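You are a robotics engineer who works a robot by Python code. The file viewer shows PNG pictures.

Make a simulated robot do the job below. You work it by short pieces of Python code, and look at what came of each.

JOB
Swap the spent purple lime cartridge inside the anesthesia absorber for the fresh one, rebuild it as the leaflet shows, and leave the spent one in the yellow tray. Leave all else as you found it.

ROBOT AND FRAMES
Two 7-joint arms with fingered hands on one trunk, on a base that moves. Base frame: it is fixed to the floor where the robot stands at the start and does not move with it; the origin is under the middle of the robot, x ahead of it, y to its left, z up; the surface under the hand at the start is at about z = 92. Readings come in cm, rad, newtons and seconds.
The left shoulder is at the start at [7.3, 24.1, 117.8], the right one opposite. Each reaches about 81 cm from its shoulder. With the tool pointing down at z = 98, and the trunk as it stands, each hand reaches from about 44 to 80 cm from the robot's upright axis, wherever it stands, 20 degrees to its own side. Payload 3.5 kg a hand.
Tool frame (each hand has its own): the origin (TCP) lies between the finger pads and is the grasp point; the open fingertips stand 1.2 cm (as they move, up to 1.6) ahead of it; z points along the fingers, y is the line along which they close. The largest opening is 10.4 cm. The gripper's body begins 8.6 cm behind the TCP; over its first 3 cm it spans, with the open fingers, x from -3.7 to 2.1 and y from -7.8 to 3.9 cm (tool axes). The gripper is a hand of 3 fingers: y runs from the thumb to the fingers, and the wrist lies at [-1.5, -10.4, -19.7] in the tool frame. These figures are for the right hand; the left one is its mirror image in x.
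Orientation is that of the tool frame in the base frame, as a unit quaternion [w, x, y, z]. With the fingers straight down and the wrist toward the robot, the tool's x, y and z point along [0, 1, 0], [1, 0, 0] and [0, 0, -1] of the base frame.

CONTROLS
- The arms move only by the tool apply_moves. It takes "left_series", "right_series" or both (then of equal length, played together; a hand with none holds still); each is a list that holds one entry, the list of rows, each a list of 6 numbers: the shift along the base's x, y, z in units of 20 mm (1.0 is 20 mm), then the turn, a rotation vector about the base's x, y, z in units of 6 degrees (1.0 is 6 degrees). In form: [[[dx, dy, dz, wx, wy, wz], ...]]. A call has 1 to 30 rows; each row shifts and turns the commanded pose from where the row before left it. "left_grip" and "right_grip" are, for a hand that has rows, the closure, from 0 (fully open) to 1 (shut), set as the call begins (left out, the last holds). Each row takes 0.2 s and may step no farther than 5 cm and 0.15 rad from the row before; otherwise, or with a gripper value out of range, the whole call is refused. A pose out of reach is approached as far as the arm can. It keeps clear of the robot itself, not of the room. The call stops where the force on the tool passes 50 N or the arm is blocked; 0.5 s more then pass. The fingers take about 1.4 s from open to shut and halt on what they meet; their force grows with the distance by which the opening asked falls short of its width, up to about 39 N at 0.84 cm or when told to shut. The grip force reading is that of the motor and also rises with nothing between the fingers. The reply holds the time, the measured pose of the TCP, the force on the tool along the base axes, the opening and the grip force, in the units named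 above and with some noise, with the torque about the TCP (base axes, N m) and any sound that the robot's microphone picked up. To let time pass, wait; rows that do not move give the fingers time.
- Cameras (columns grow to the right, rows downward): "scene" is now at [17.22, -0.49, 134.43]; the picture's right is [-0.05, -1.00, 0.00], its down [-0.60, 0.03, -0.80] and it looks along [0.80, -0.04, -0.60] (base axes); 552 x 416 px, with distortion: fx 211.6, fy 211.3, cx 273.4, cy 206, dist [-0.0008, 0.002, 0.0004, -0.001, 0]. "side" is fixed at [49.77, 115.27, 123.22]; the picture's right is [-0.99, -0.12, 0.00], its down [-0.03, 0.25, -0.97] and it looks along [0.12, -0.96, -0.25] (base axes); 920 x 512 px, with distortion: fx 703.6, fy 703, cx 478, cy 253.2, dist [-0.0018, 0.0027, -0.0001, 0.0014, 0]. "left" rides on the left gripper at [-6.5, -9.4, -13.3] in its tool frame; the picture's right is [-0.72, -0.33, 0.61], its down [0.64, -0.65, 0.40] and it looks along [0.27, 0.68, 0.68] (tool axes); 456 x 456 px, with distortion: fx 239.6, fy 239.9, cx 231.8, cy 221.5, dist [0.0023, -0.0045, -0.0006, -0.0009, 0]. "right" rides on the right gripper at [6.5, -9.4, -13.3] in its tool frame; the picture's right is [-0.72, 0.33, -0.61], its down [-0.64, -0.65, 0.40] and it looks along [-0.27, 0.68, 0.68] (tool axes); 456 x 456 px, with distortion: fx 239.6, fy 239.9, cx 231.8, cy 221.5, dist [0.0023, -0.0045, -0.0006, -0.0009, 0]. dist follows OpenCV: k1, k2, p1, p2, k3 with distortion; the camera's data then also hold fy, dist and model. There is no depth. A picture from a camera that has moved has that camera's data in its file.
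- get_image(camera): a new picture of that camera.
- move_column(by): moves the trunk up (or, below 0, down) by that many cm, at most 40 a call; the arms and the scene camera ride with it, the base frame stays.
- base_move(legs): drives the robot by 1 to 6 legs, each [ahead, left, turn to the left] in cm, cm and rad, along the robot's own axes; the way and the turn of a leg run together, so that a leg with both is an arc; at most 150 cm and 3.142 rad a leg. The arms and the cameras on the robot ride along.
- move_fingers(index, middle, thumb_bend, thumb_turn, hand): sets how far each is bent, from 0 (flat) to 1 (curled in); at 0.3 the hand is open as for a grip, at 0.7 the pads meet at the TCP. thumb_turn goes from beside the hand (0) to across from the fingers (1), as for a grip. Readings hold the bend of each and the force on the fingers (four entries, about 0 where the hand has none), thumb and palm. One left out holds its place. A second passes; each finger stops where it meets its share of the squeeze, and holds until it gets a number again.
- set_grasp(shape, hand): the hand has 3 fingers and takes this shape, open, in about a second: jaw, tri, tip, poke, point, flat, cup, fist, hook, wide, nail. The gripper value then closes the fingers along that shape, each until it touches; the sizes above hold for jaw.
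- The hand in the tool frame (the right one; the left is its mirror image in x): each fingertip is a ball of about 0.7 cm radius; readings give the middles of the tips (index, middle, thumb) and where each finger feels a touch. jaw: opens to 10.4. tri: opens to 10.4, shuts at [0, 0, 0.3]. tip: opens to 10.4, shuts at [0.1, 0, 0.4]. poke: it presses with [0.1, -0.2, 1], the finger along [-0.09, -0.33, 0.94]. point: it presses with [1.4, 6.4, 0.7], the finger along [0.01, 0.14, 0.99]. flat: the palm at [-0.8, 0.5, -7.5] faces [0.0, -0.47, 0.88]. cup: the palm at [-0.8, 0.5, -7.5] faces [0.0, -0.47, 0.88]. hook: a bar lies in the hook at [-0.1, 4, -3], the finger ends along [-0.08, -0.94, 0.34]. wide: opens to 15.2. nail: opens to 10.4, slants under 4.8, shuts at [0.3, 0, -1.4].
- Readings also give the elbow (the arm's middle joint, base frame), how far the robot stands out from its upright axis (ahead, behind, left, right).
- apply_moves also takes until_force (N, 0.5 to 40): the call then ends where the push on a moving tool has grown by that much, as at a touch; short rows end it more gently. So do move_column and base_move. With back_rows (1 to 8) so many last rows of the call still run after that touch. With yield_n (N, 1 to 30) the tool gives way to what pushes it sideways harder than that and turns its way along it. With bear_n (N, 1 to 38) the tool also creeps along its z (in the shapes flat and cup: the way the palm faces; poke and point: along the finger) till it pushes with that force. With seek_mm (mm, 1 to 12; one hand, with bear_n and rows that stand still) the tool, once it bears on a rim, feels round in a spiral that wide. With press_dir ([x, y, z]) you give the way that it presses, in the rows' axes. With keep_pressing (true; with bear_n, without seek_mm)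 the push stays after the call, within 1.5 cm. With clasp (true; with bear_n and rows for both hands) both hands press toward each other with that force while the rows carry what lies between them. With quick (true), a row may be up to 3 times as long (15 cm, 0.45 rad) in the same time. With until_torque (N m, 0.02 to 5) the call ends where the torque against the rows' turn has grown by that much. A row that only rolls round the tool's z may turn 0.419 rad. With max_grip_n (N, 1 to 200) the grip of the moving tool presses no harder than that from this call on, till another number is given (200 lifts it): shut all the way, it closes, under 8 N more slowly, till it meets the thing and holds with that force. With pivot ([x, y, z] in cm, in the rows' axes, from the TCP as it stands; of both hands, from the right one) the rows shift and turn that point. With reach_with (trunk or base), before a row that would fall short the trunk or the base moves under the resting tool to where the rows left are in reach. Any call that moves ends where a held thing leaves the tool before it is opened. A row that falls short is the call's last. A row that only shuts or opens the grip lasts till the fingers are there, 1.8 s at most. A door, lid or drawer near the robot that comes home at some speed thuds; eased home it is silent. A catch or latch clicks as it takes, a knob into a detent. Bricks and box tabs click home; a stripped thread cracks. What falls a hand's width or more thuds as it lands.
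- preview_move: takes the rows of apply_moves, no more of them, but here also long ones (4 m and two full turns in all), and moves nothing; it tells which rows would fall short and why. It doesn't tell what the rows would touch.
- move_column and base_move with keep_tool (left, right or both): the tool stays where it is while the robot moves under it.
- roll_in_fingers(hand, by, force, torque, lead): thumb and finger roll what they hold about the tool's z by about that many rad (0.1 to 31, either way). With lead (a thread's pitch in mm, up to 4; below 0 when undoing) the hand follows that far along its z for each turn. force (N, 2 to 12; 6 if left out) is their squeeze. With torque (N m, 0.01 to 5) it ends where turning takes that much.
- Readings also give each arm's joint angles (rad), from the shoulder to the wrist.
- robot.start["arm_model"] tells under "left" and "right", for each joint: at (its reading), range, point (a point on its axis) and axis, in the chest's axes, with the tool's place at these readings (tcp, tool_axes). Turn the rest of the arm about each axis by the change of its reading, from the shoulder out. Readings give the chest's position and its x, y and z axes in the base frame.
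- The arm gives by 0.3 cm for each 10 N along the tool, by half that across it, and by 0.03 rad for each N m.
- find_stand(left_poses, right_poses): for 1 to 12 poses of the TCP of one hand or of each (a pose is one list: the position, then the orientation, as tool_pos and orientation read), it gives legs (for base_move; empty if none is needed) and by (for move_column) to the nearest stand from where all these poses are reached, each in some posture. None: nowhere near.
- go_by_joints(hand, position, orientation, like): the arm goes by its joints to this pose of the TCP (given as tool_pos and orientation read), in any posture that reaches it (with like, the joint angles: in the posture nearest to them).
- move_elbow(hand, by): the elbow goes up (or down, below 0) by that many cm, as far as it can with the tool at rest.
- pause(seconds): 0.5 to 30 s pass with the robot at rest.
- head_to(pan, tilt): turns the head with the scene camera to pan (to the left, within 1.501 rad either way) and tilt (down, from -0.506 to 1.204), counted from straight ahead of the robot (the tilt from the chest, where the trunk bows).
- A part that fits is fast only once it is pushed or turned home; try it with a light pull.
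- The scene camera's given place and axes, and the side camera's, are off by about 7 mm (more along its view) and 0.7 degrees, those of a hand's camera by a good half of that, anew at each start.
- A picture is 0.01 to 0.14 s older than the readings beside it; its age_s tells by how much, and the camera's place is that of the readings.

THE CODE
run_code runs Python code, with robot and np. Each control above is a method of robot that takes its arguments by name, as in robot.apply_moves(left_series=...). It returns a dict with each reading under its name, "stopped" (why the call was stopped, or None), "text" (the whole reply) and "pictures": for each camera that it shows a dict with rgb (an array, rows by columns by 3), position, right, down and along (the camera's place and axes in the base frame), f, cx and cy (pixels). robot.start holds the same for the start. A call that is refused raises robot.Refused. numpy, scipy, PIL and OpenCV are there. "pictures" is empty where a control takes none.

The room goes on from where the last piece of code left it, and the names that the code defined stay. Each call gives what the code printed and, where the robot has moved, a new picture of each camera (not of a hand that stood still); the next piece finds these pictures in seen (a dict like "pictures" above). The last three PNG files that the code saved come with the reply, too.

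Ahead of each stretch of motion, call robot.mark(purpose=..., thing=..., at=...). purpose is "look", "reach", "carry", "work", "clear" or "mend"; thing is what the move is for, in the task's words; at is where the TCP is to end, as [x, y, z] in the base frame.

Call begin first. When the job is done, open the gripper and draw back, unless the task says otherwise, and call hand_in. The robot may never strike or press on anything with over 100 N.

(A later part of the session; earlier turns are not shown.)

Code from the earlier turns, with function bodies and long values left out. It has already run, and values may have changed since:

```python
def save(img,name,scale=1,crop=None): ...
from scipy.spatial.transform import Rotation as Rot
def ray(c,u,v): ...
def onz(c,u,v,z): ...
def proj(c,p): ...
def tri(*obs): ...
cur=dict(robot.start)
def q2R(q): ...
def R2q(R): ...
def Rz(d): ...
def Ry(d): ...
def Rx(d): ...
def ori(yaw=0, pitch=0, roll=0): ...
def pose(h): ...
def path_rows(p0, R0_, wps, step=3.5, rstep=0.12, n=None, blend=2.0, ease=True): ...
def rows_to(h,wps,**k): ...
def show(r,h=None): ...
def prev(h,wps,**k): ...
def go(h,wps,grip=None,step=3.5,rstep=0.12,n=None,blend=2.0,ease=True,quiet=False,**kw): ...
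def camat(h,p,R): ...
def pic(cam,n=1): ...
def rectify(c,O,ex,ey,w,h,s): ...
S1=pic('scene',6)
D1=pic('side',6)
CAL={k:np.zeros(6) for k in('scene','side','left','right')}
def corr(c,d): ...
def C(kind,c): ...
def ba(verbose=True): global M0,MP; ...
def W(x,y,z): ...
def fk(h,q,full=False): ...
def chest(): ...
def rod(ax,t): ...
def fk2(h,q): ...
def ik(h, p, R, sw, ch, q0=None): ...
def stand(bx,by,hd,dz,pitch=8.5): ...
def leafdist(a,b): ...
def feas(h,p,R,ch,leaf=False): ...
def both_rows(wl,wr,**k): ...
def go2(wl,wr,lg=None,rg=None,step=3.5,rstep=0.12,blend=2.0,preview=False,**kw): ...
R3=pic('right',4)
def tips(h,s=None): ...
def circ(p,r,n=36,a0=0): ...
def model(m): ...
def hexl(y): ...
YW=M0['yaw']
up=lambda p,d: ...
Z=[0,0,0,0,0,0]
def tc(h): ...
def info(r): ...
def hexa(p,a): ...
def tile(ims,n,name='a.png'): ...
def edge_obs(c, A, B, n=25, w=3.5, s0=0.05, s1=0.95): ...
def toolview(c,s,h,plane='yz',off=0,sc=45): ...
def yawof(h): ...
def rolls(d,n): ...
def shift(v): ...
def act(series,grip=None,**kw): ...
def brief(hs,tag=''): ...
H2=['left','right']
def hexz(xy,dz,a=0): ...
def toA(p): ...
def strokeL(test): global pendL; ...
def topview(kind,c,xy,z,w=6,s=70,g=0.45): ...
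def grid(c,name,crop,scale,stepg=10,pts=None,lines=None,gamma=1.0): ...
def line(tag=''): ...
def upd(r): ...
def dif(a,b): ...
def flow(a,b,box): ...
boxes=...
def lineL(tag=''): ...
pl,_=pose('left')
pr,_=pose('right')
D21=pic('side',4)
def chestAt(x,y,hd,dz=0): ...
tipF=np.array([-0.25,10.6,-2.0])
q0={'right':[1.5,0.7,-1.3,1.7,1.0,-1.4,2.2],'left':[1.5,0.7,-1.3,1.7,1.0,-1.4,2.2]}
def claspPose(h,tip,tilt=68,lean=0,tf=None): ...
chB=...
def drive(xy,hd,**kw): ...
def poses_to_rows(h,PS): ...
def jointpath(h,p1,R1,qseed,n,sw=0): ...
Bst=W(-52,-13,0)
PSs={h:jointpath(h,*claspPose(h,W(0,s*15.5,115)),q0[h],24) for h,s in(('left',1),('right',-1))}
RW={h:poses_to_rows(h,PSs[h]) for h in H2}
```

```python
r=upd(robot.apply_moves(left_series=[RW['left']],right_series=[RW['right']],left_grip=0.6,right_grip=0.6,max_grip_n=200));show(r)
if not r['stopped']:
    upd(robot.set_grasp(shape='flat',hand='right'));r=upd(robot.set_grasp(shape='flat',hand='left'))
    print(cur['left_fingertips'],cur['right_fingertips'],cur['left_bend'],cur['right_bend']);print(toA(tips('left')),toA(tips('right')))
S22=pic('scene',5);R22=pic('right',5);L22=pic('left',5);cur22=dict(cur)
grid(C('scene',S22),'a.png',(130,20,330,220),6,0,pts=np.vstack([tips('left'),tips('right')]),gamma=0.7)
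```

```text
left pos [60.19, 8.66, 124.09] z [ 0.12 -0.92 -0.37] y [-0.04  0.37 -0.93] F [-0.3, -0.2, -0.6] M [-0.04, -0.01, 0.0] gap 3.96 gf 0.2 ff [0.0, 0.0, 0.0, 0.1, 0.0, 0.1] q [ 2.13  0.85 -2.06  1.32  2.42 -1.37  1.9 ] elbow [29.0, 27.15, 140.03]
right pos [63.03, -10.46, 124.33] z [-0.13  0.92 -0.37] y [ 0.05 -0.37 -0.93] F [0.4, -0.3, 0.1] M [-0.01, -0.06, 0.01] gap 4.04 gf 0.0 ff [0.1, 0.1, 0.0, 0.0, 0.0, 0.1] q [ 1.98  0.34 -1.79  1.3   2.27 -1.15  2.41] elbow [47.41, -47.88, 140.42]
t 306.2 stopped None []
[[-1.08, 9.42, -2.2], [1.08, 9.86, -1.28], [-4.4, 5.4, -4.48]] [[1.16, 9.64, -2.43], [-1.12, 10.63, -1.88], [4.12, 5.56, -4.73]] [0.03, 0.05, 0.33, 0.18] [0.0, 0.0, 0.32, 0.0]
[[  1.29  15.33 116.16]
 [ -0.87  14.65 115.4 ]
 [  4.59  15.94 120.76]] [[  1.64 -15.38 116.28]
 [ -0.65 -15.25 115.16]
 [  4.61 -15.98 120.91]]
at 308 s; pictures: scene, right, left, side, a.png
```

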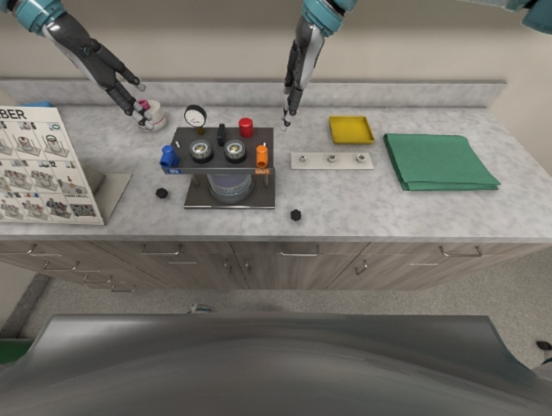

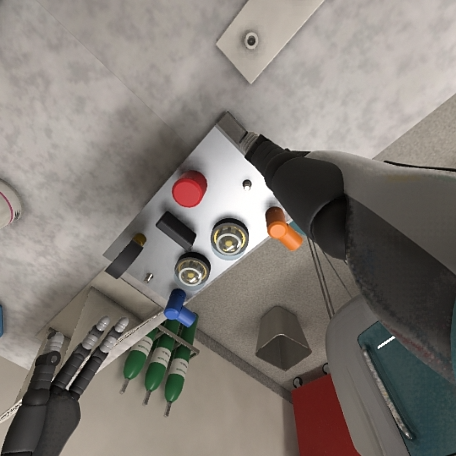

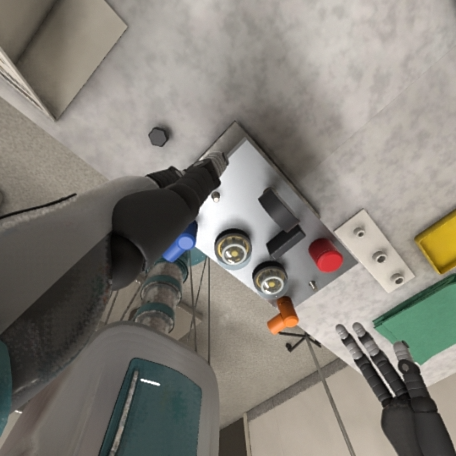

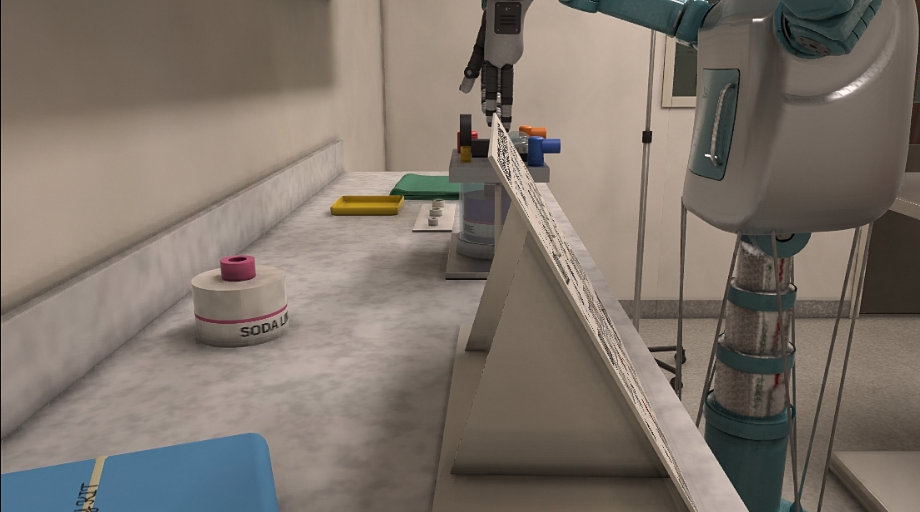

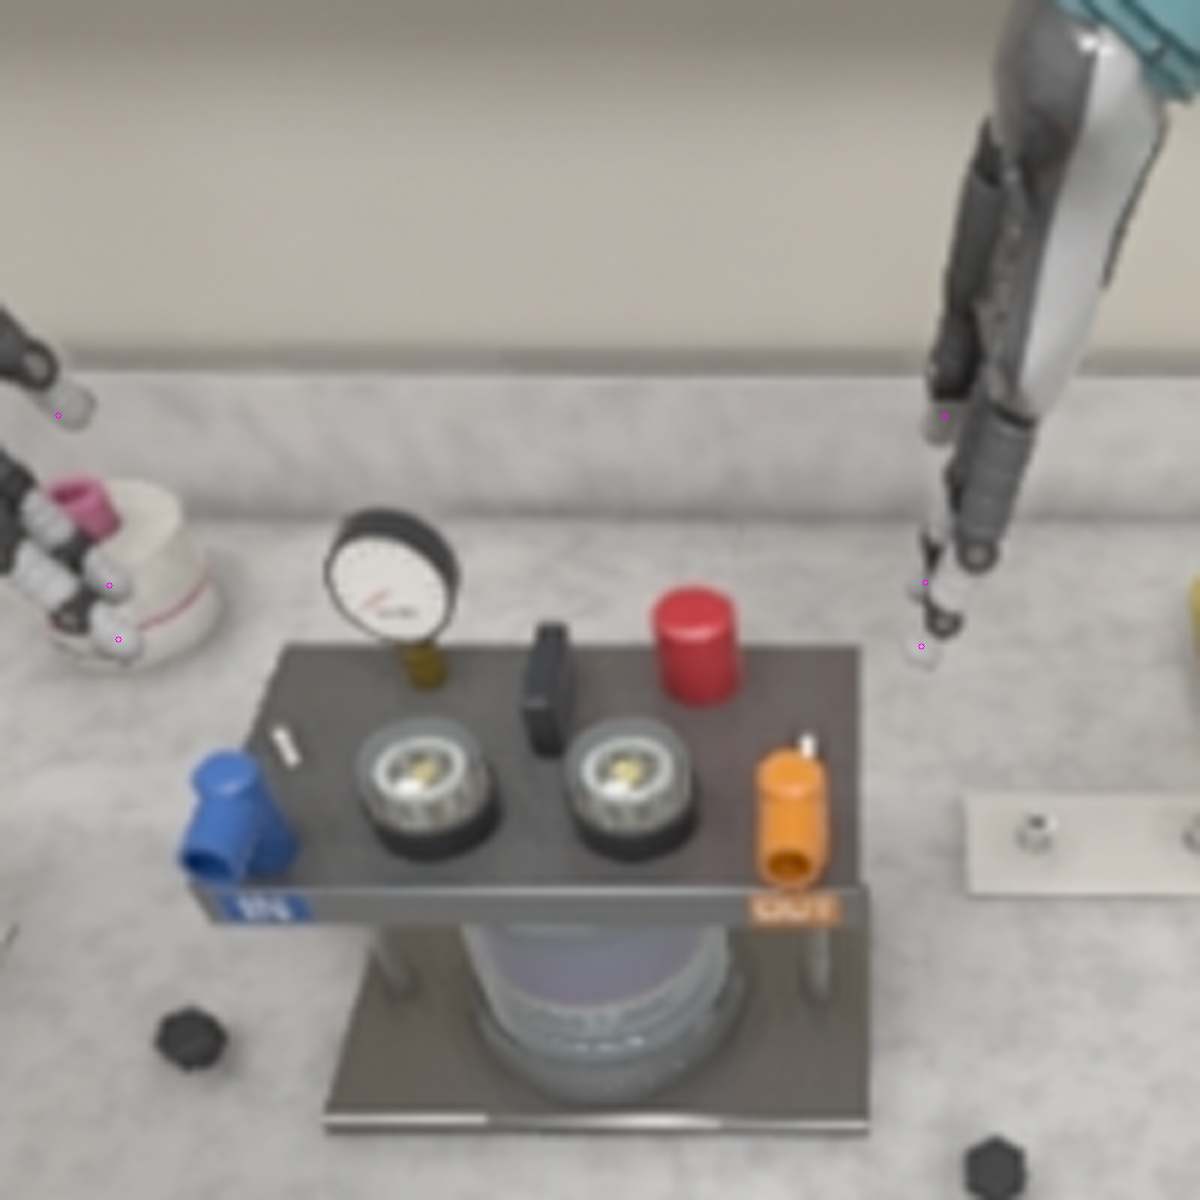

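```python
tipF=np.array([0.02,10.13,-2.15]);LEAN=-15;TILT=68
def cp_(h,x,y,z): return claspPose(h,W(x,y,z),TILT,LEAN)
wl=[cp_('left',-0.15,14.8,111),cp_('left',-0.15,14.3,108.0)];wr=[cp_('right',-0.15,-14.8,111),cp_('right',-0.15,-14.3,108.0)]
go2(wl,wr,step=1.5,rstep=0.07,preview=True)
robot.mark(purpose='reach',thing='absorber head, by its two ends',at=wr[-1][0].tolist())
r=go2(wl,wr,step=1.5,rstep=0.07,blend=1.5,until_force=6)
print(cur['left_fingertips'],cur['right_fingertips']);print(toA(tips('left')),toA(tips('right')))
S23=pic('scene',5);R23=pic('right',5);L23=pic('left',5);D23=pic('side',3);cur23=dict(cur)
T=np.vstack([tips('left'),tips('right')]);pts=np.vstack([T,[MP[k] for k in MP if k[0] in 'hup']])
tile([grid(C('right',R23),'t.png',(80,60,320,340),3,0,pts=pts,gamma=0.7),grid(C('left',L23),'t.png',(150,70,390,350),3,0,pts=pts,gamma=0.7)],2)
grid(C('scene',S23),'b.png',(140,90,310,220),7,0,pts=pts,gamma=0.7)
```

```text
every row is in reach
left fingertips at the last pose, as now bent (base frame): [[60.6, 13.0, 108.4], [58.3, 12.1, 108.1], [64.8, 14.2, 112.0]]
right fingertips at the last pose, as now bent (base frame): [[64.1, -15.2, 108.0], [61.6, -15.4, 107.6], [68.2, -15.3, 111.8]]
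left pos [62.15, 7.72, 116.21] z [ 0.03 -0.93 -0.36] y [-0.29  0.34 -0.89] F [0.4, 0.5, 0.1] M [-0.02, -0.03, 0.03] gap 9.62 gf 0.1 ff [0.0, 0.1, 0.0, 0.1, 0.1, 0.0] q [ 1.81  0.66 -1.92  0.96  2.42 -1.56  1.88] elbow [35.28, 23.31, 135.37]
right pos [64.35, -9.2, 116.19] z [-0.22  0.91 -0.37] y [-0.19 -0.41 -0.89] F [0.4, 0.7, -0.7] M [-0.01, 0.0, -0.03] gap 0.01 gf 0.0 ff [0.0, 0.0, 0.0, 0.0, 0.0, 0.0] q [ 1.74  0.16 -1.77  0.9   2.35 -1.33  2.27] elbow [48.64, -42.07, 134.6]
t 311.7 stopped None []
[[-1.18, 9.58, -2.47], [1.02, 10.56, -2.02], [-4.02, 5.63, -4.71]] [[1.16, 9.64, -2.43], [-1.12, 10.63, -1.88], [4.12, 5.56, -4.73]]
[[  1.    14.48 108.23]
 [ -1.4   14.41 107.76]
 [  4.91  15.11 111.84]] [[  1.02 -14.35 108.15]
 [ -1.47 -14.22 107.65]
 [  5.08 -14.95 111.88]]
at 312 s; pictures: scene, right, left, side, a.png, b.png
```

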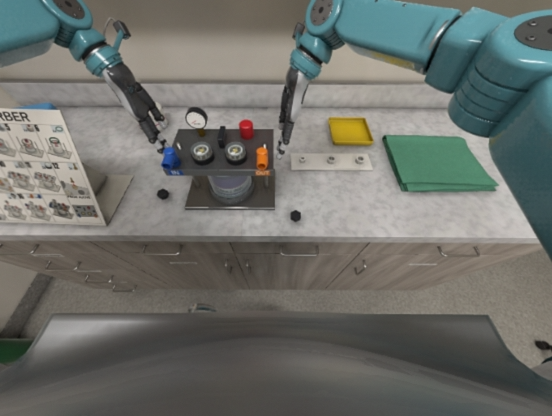

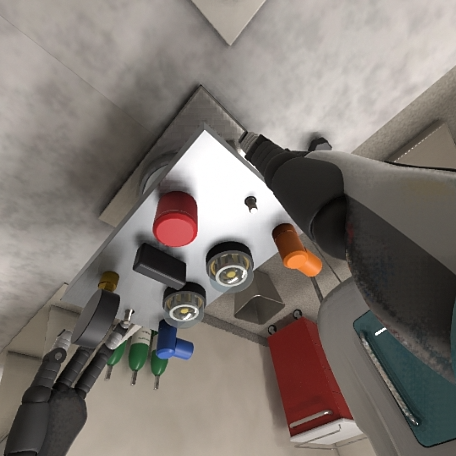

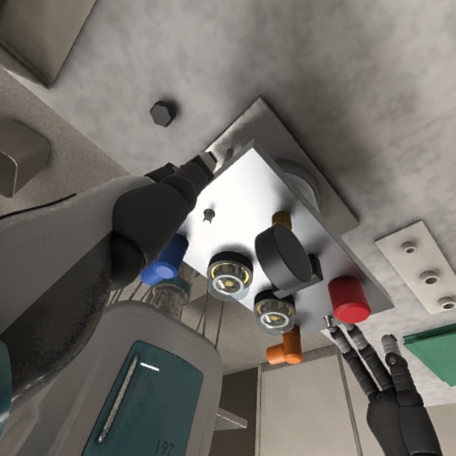

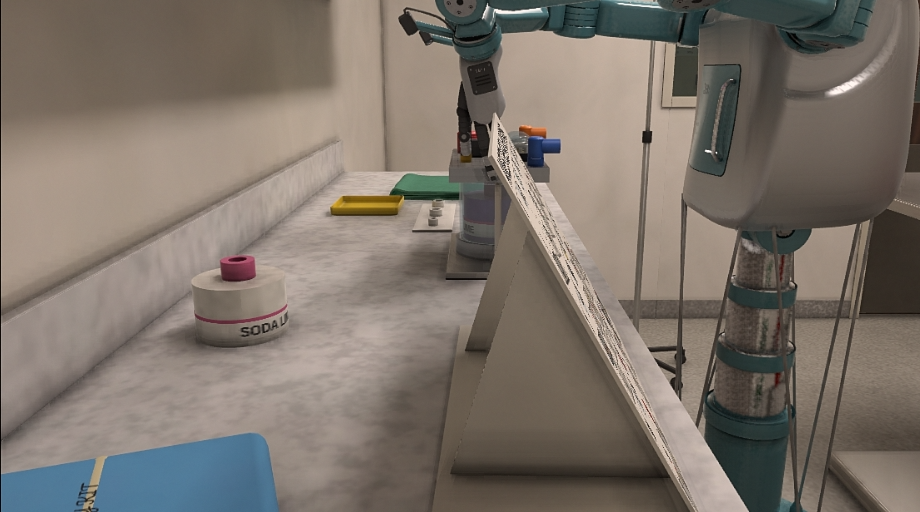

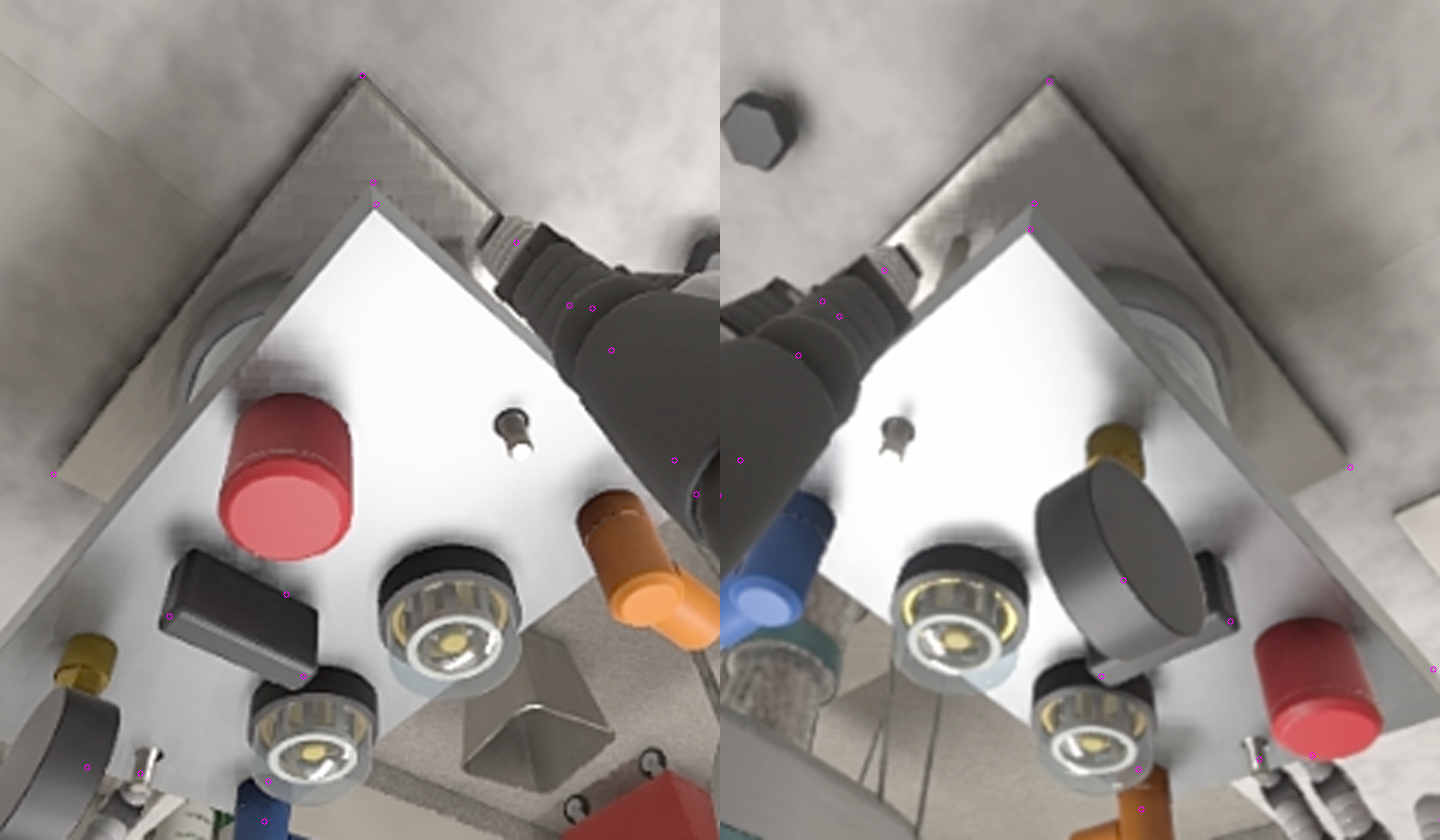

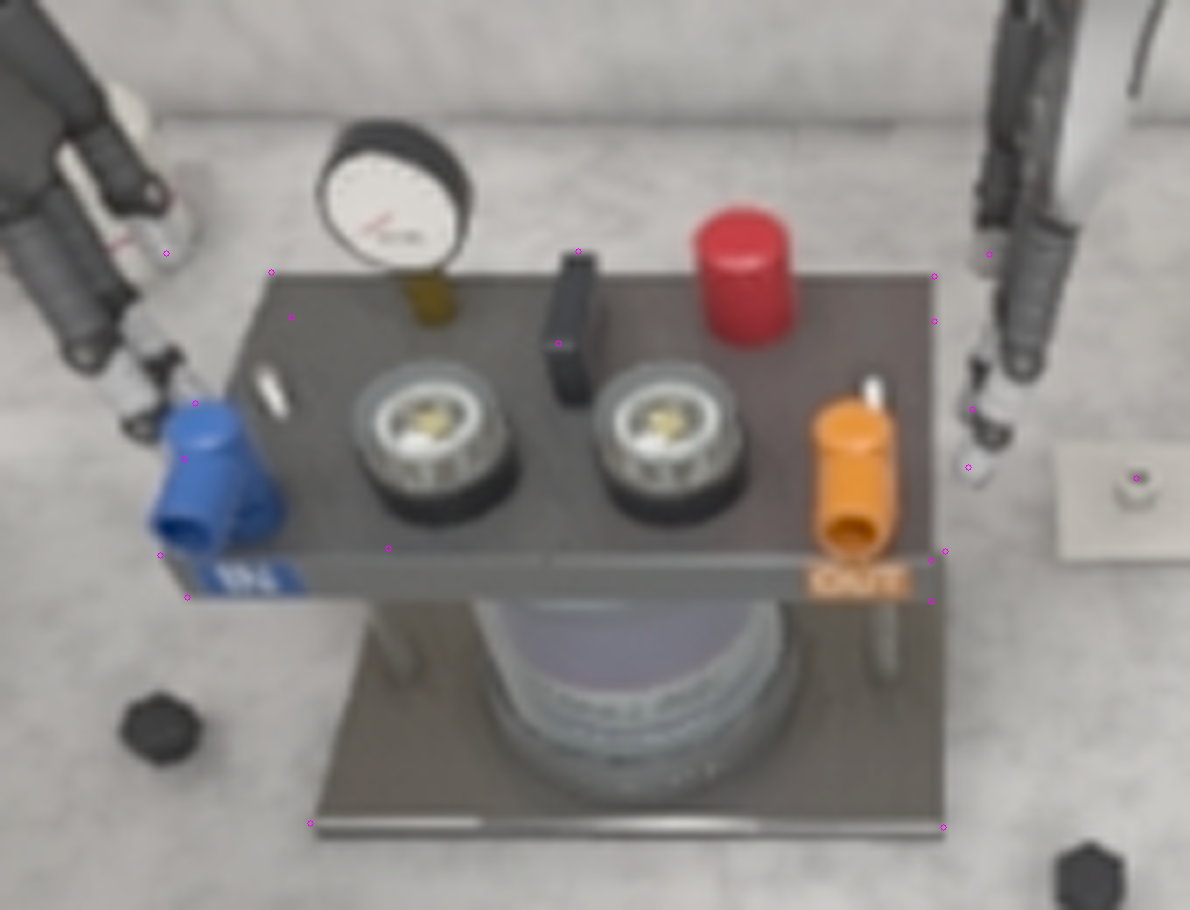

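```python
eY=Rz(YW).apply([0,1,0]);eX=Rz(YW).apply([1,0,0])
def touches(h):
    p,R=pose(h);t=cur.get(h+'_touch') or [None]*3
    return [None if x is None else toA(p+R.apply(x)).round(2).tolist() for x in t[:2]]
def st2(tag=''):
    for h in H2:
        F=np.array(cur.get(h+'_mean force') or cur[h+'_force'])
        print(tag,h[0],'t',cur['clock'],'tcp',toA(cur[h+'_tool_pos']),'F',Rz(-YW).apply(F),'M',Rz(-YW).apply(cur[h+'_moment']),'ff',cur[h+'_finger forces'][:2],'tips',toA(tips(h))[:2].ravel(),'touch',touches(h))
    if cur['stopped']: print('STOP',cur['stopped'])
robot.mark(purpose='work',thing='absorber head, clasp',at=(pose('right')[0]+eY*1.5).tolist())
act({'left':[shift(-eY*0.22)]*4,'right':[shift(eY*0.18)]*4});st2('near')
r=act({'left':[Z]*8,'right':[Z]*8},clasp=True,bear_n=22);st2('clasp');info(r)
```

```text
near l t 313.0 tcp [  2.02   7.56 116.33] F [-0.22  0.63  1.  ] M [ 0.09  0.01 -0.04] ff [0.1, 0.8] tips [  1.13  13.65 108.33  -1.55  13.62 107.86] touch [None, [-1.52, 12.96, 107.87]]
near r t 313.0 tcp [  1.86  -7.9  116.18] F [-0.1   0.01 -0.6 ] M [ 0.01  0.01 -0.01] ff [0.1, 0.3] tips [  0.93 -13.82 108.16  -1.55 -13.81 107.73] touch [None, None]
clasp l t 315.1 tcp [  1.9    6.18 116.06] F [-0.09 12.83  0.51] M [ 1.59  0.   -0.46] ff [10.9, 9.7] tips [  0.92  13.41 108.31  -1.44  13.39 107.82] touch [[0.91, 13.05, 108.17], [-1.46, 13.03, 107.86]]
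clasp r t 315.1 tcp [  1.97  -6.42 116.01] F [  0.21 -11.41   1.44] M [-1.55  0.09  0.4 ] ff [8.1, 11.5] tips [  1.04 -13.44 108.24  -1.56 -13.42 107.69] touch [[1.09, -13.0, 108.26], [-1.54, -12.95, 107.72]]
left_touch: [[-1.22, 10.05, -2.83], [0.98, 10.89, -2.45], -]
right_touch: [[1.25, 9.79, -2.6], [-1.15, 10.87, -2.07], -]
left joints allow a turn about the tool's z of: [3.316, -0.349]
right joints allow a turn about the tool's z of: [0.175, -3.491]
at 315 s; pictures: scene, right, left, side
```

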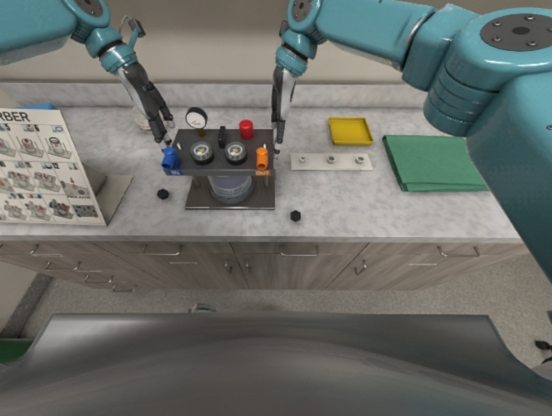

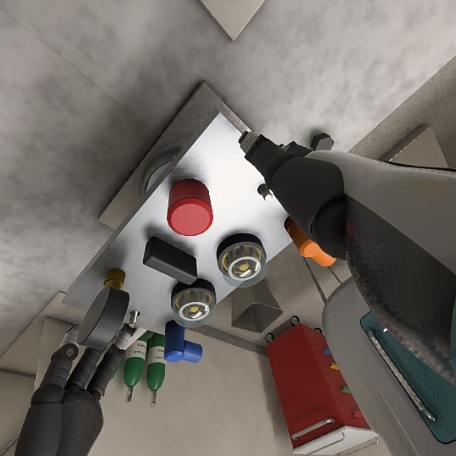

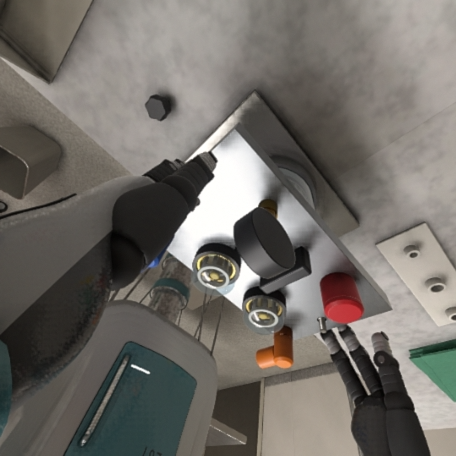

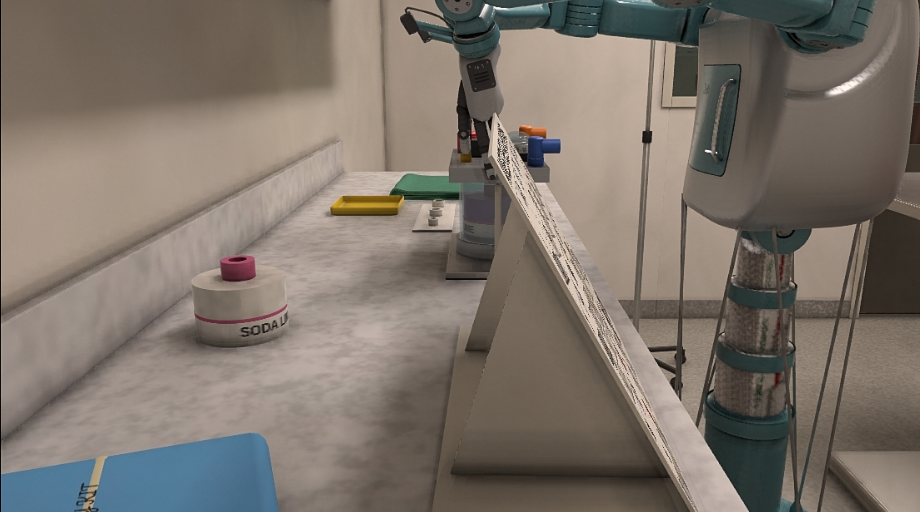

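```python
clasp0=dict(cur);R24=pic('right',4);L24=pic('left',4)
def carry(rows,N=22,**kw): return act({'left':rows,'right':rows},clasp=True,bear_n=N,**kw)
robot.mark(purpose='carry',thing='absorber head',at=up(cur['right_tool_pos'],1.3).tolist())
r=carry([shift([0,0,0.16])]*8+[Z]*3);st2('lift');info(r)
R25=pic('right',4);L25=pic('left',4);D25=pic('side',3)
tile([grid(D25,'t.png',(430,95,570,235),5,0,gamma=0.6),grid(dif(R24,R25),'t.png',(130,90,340,300),10/3,0),grid(dif(L24,L25),'t.png',(130,90,340,300),10/3,0)] if False else [grid(D25,'t.png',(430,95,570,235),5,0,gamma=0.6),grid(dif(R24,R25),'t.png',(160,100,335,275),4,0),grid(dif(L24,L25),'t.png',(140,110,315,285),4,0)],3)
```

```text
lift l t 317.8 tcp [  1.97   4.22 118.04] F [ 1.98  2.49 11.84] M [ 1.08  0.21 -0.25] ff [0.0, 0.0] tips [  1.01  10.47 110.14  -1.55   9.75 110.01] touch [None, None]
lift r t 317.8 tcp [  1.97  -4.56 118.23] F [ 3.18 -2.74 14.31] M [-1.32  0.24  0.42] ff [0.6, 0.0] tips [  1.05 -10.87 110.35  -1.58 -10.27 109.97] touch [[0.41, -10.69, 110.33], None]
right_touch: [[0.58, 9.82, -2.36], -, -]
left joints allow a turn about the tool's z of: [3.316, -0.349]
right joints allow a turn about the tool's z of: [0.175, -3.491]
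at 318 s; pictures: scene, right, left, side
```

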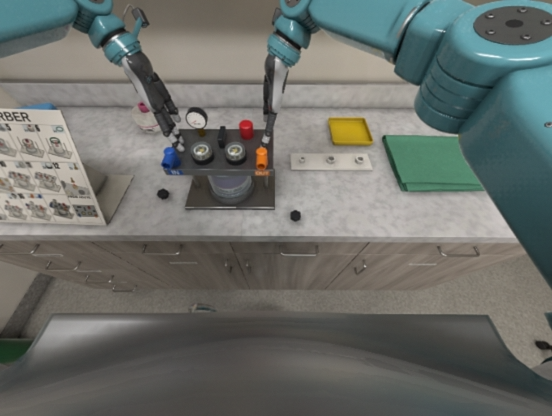

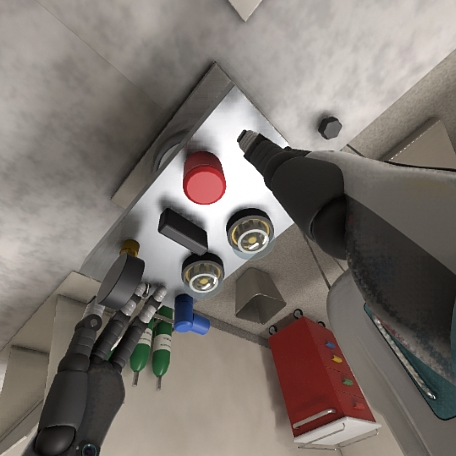

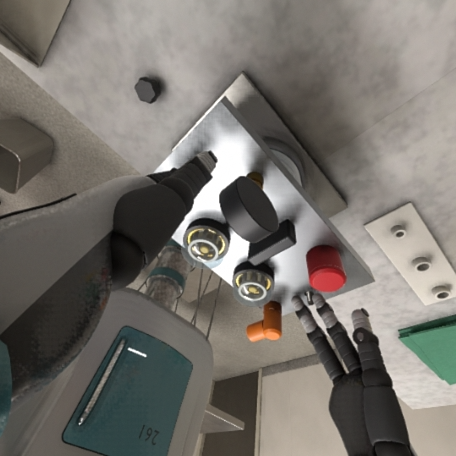

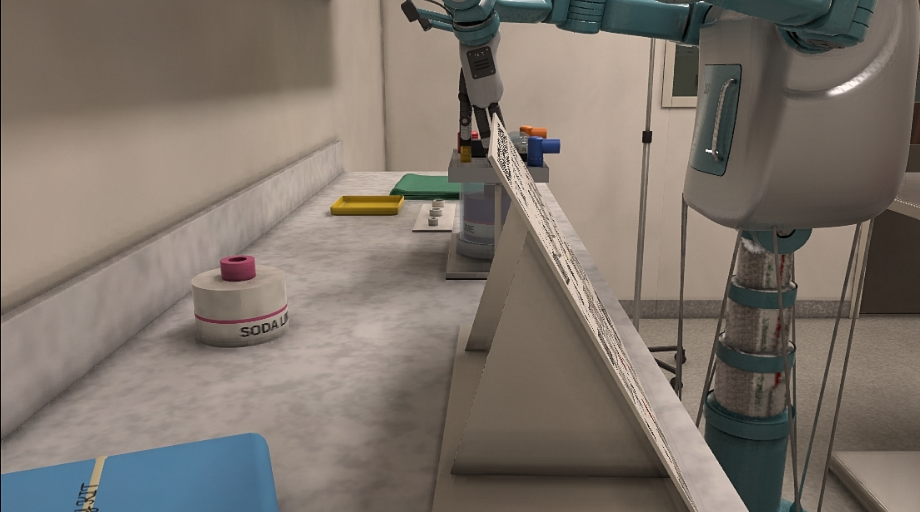

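```python
robot.mark(purpose='mend',thing='absorber head',at=up(cur['right_tool_pos'],5).tolist())
act({'left':[shift([0,0,0.8])]*4+[shift(eY*1.2+[0,0,0.8])]*3,'right':[shift([0,0,0.8])]*4+[shift(-eY*1.2+[0,0,0.8])]*3});st2('off')
S26=pic('scene',6);D26=pic('side',6);L26=pic('left',5);R26=pic('right',5)
print({k:flow(D1,D26,b).round(2).tolist() for k,b in boxes.items()})
grid(S26,'a.png',(365,115,552,250),7);grid(D1,'b.png',(380,160,470,215),14)
grid(R3,'c.png',(235,280,345,385),10)
```

```text
off l t 319.8 tcp [  1.97   7.71 123.16] F [0.44 0.25 0.3 ] M [-0.01  0.    0.02] ff [0.0, 0.1] tips [  0.98  13.7  115.07  -1.53  13.45 114.67] touch [None, None]
off r t 319.8 tcp [  1.84  -8.02 123.1 ] F [-0.04 -0.3   0.7 ] M [0.02 0.02 0.01] ff [0.0, 0.1] tips [  0.83 -13.61 115.22  -1.57 -13.7  114.59] touch [None, None]
{'gauge': [-0.08, -0.14], 'blue': [-0.11, -0.11], 'orange': [0.23, 0.21], 'headBL': [-0.08, 0.01], 'headFL': [-0.09, -0.1], 'cart': [-0.16, 0.08], 'plate': [-0.14, 0.09]}
at 320 s; pictures: scene, right, left, side, a.png, b.png, c.png
```

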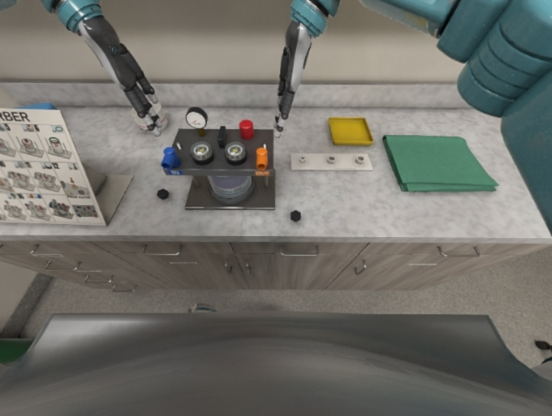

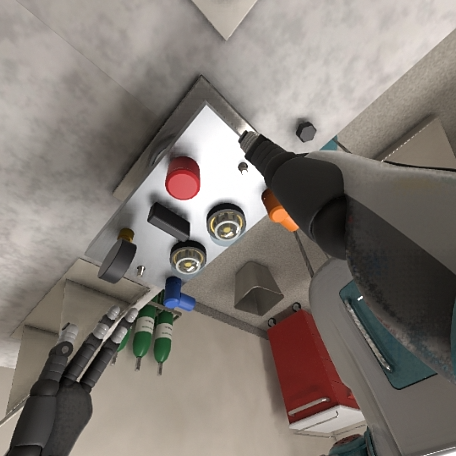

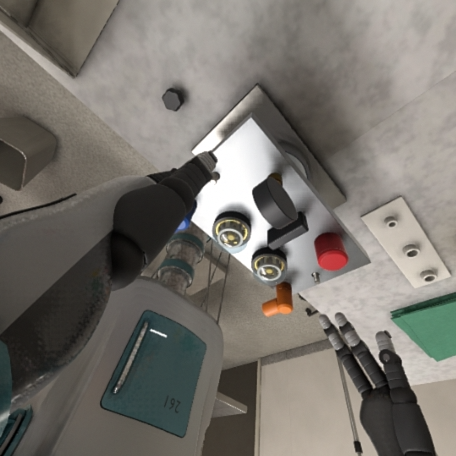

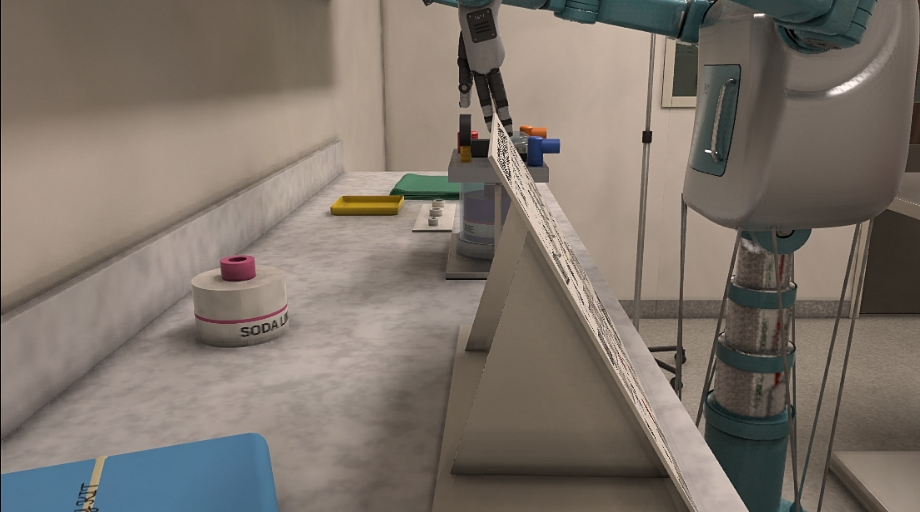

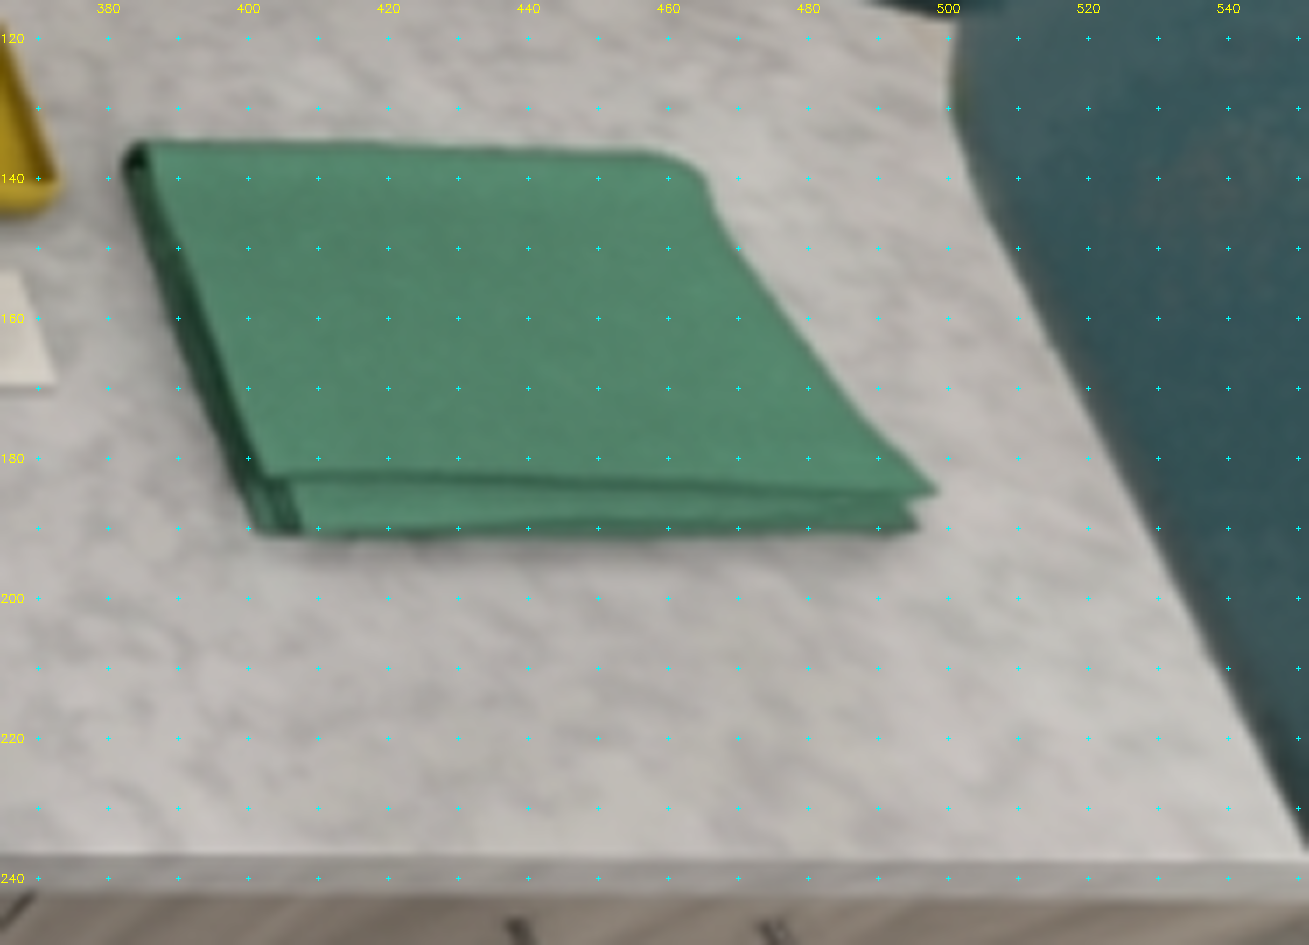

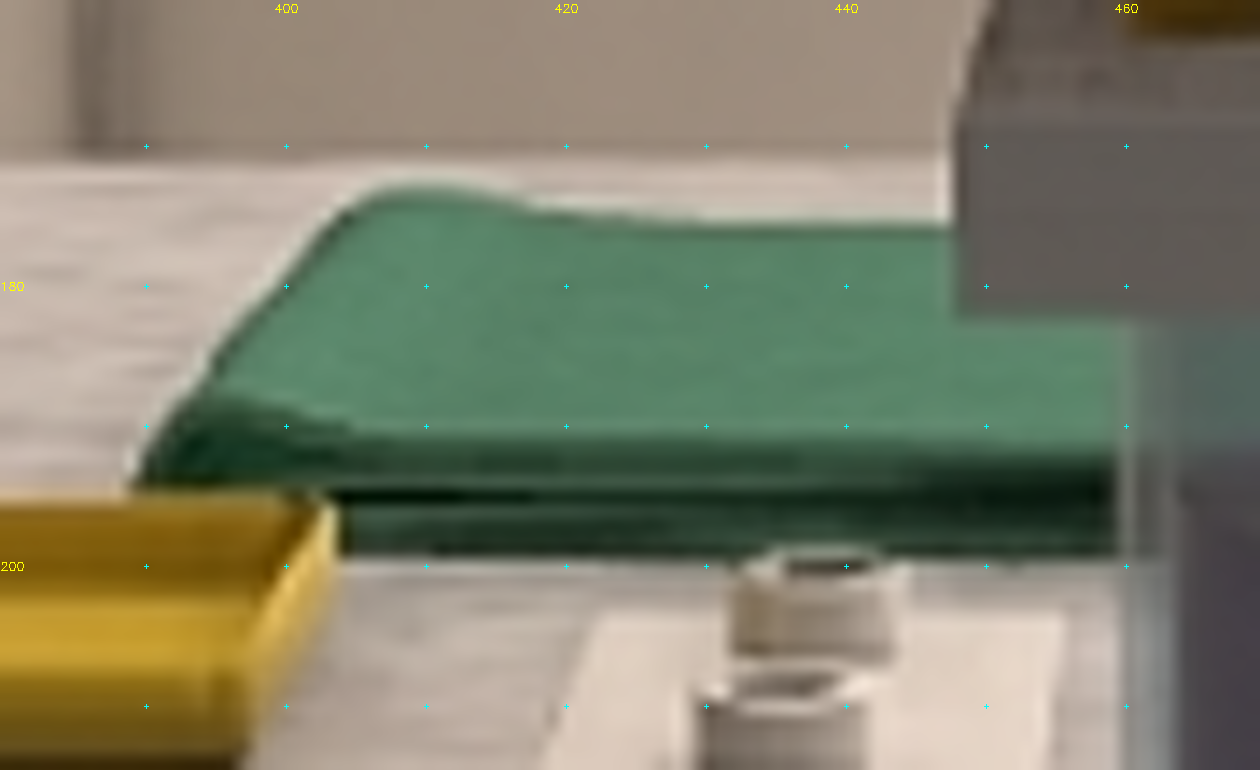

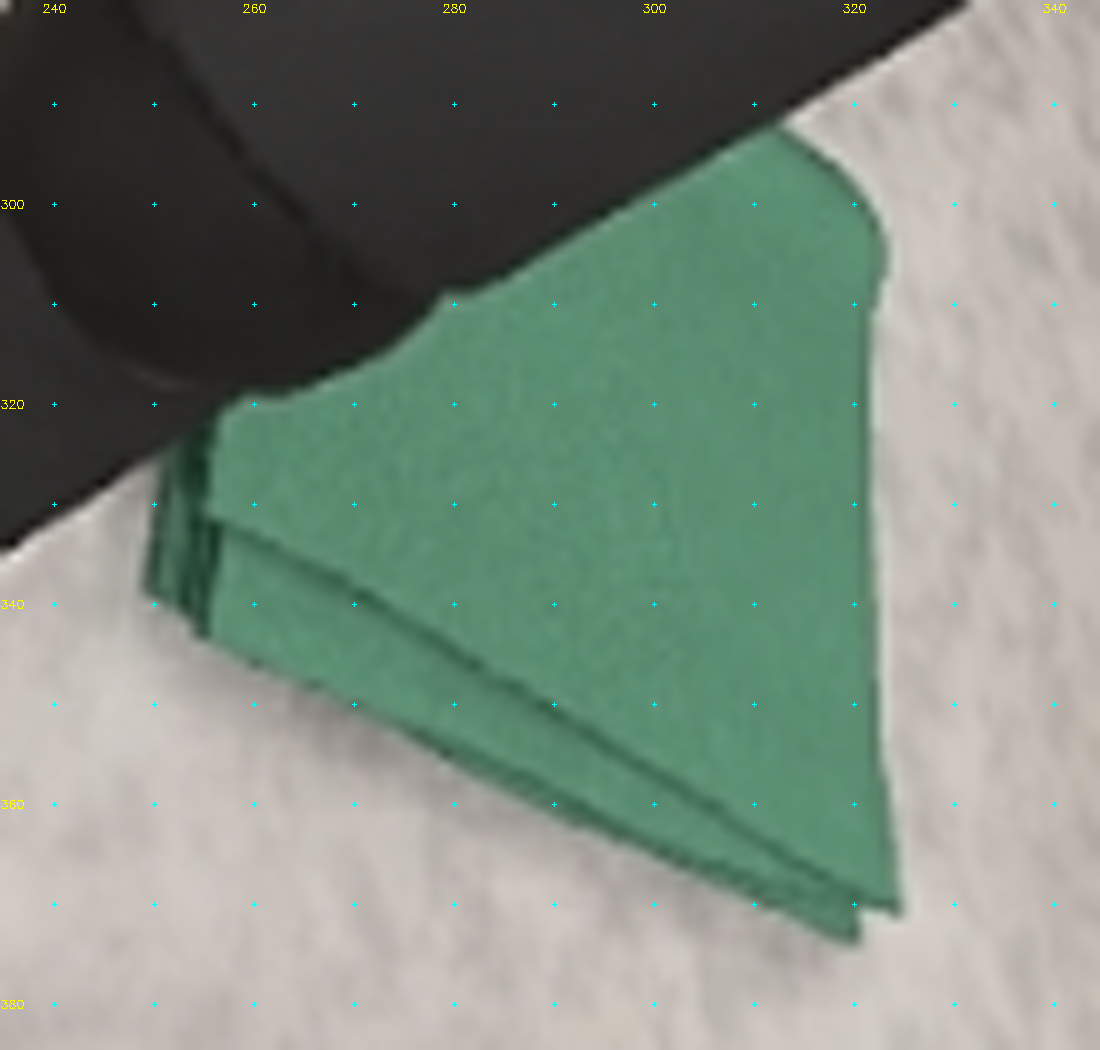

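```python
import inspect
print(list(CAL.keys()))
S30=pic('scene',4);D30=pic('side',4);L30=pic('left',3);R30=pic('right',3)
from PIL import Image
Image.fromarray(S30['rgb']).resize((1104,832),Image.BICUBIC).save('s30.png')
Image.fromarray(D30['rgb']).resize((1380,768),Image.BICUBIC).save('d30.png')
Image.fromarray(np.hstack([L30['rgb'],R30['rgb']])).resize((1368,684),Image.BICUBIC).save('h30.png')
print({k:v for k,v in cur.items() if k not in('pictures','text')})
```

```text
['scene', 'side', 'left', 'right']
{'stopped': None, 'clock': 319.8, 'left_tool_pos': [62.26, 6.84, 123.16], 'left_orientation': [-0.07, -0.13, 0.815, -0.56], 'left_force': [0.4, 0.3, 0.3], 'left_moment': [-0.01, 0.0, 0.02], 'left_finger_gap': 0.0, 'left_grip_force': 0.1, 'left_shape': 'flat', 'left_bend': [0.0, 0.0, 0.7, 0.0], 'left_finger forces': [0.0, 0.1, 0.0, 0.0, 0.0, 0.1], 'left_fingertips': [[-1.2, 9.72, -2.53], [1.13, 10.6, -1.93], [-4.06, 5.7, -4.66]], 'left_joint angles': [1.899, 0.623, -1.843, 0.908, 2.403, -1.695, 1.962], 'left_elbow': [35.54, 22.28, 137.9], 'right_tool_pos': [64.17, -8.78, 123.1], 'right_orientation': [-0.546, 0.825, -0.021, -0.142], 'right_force': [0.0, -0.3, 0.7], 'right_moment': [0.02, 0.02, 0.01], 'right_finger_gap': 0.01, 'right_grip_force': 0.0, 'right_shape': 'flat', 'right_bend': [0.0, 0.0, 0.32, 0.0], 'right_finger forces': [0.0, 0.1, 0.0, 0.1, 0.0, 0.1], 'right_fingertips': [[1.08, 9.39, -2.23], [-1.08, 10.57, -1.86], [4.16, 5.59, -4.72]], 'right_joint angles': [1.829, 0.136, -1.682, 0.845, 2.342, -1.463, 2.342], 'right_elbow': [48.08, -41.21, 137.5], 'trunk travel left (down, up)': [-41.2, 34.2], 'robot x, y, heading': [11.66, -20.93, 0.134], 'stands out': [66.3, 24.0, 46.1, 32.2], 'chest position': [13.53, -20.42, 131.75], 'chest axes': [[0.9897, 0.1316, -0.0557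], [-0.1318, 0.9913, -0.0001], [0.0552, 0.0075, 0.9985]], 'head pan, tilt': [0.0, 1.002], 'arm_model': {'left': {'at': [1.5413, 0.81716, -0.7662, 2.30715, 1.24198, -2.0101, 1.19311], 'range': [[-1.15192, 2.96706], [-0.40143, 2.56563], [-2.56563, 2.56563], [0.03491, 2.51327], [-2.86234, 2.86234], [-2.00713, 2.00713], [-3.00197, 3.00197]], 'point': [[2.0, 17.35, 0.0], [2.0, 24.05, 0.0], [8.19, 30.65, -0.18], [24.14, 44.68, 1.42], [26.0, 37.82, 7.51], [24.69, 21.9, 17.66], [28.61, 21.9, 13.81]], 'axis': [[0.0, -1.0, 0.0], [0.0295, 0.0, 0.9996], [-0.684, -0.7292, 0.0202], [0.5048, -0.493, -0.7086], [0.0691, 0.8413, -0.5361], [-0.6514, -0.369, -0.6629], [-0.7132, -0.0002, 0.7009]], 'slides': [False, False, False, False, False, False, False], 'tcp': [37.93, 20.39, -0.3], 'tool_axes': [[-0.0002, 1.0, 0.0001], [0.989, 0.0002, 0.1478], [0.1478, 0.0001, -0.989]]}, 'right': {'at': [1.71095, 0.59638, -0.76411, 1.75947, 1.0739, -2.0101, 0.82938], 'range': [[-1.15192, 2.96706], [-0.40143, 2.56563], [-2.56563, 2.56563], [0.03491, 2.51327], [-2.86234, 2.86234], [-2.00713, 2.00713], [-3.00197, 3.00197]], 'point': [[2.0, -17.35, 0.0], [2.0, -24.05, 0.0], [9.41, -29.13, 1.05], [27.52, -39.35, 5.7], [31.11, -34.68, 12.97], [33.48, -22.04, 26.87], [37.4, -22.04, 23.01]], 'axis': [[0.0, -1.0, 0.0], [0.1397, 0.0, -0.9902], [0.8192, -0.5617, 0.1156], [-0.4982, -0.5973, 0.6285], [0.1254, 0.6676, 0.7339], [0.5167, -0.6754, 0.5261], [0.7133, -0.0004, -0.7009]], 'slides': [False, False, False, False, False, False, False], 'tcp': [46.72, -20.54, 8.9], 'tool_axes': [[0.0003, 1.0, -0.0002], [0.989, -0.0003, 0.1478], [0.1478, -0.0002, -0.989]]}}, "left joints allow a turn about the tool's z of": [3.316, -0.349], "right joints allow a turn about the tool's z of": [0.175, -3.665], 'stopped in row 4 (right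 hand)': "the force on the tool changed by as much as was asked; the commanded pose now lies on the row's line, as far along as the tool got", 'fingers rolled': -6.283, 'strokes': 4, 'stopped in row 9 (right hand)': "the force on the tool changed by as much as was asked; the commanded pose now lies on the row's line, as far along as the tool got", 'stopped in row 3 (left hand)': "the force on the tool changed by as much as was asked; the commanded pose now lies on the row's line, as far along as the tool got", 'stopped in row 4 (left hand)': "the force on the tool changed by as much as was asked; the commanded pose now lies on the row's line, as far along as the tool got", 'stopped in row 1 (left hand)': 'the held thing left the tool; the commanded pose is now the measured one', 'stopped in row 5 (right hand)': "the force on the tool changed by as much as was asked; the commanded pose now lies on the row's line, as far along as the tool got", 'stopped in row 6 (left hand)': "the force on the tool changed by as much as was asked; the commanded pose now lies on the row's line, as far along as the tool got"}
at 320 s; pictures: s30.png, d30.png, h30.png
```

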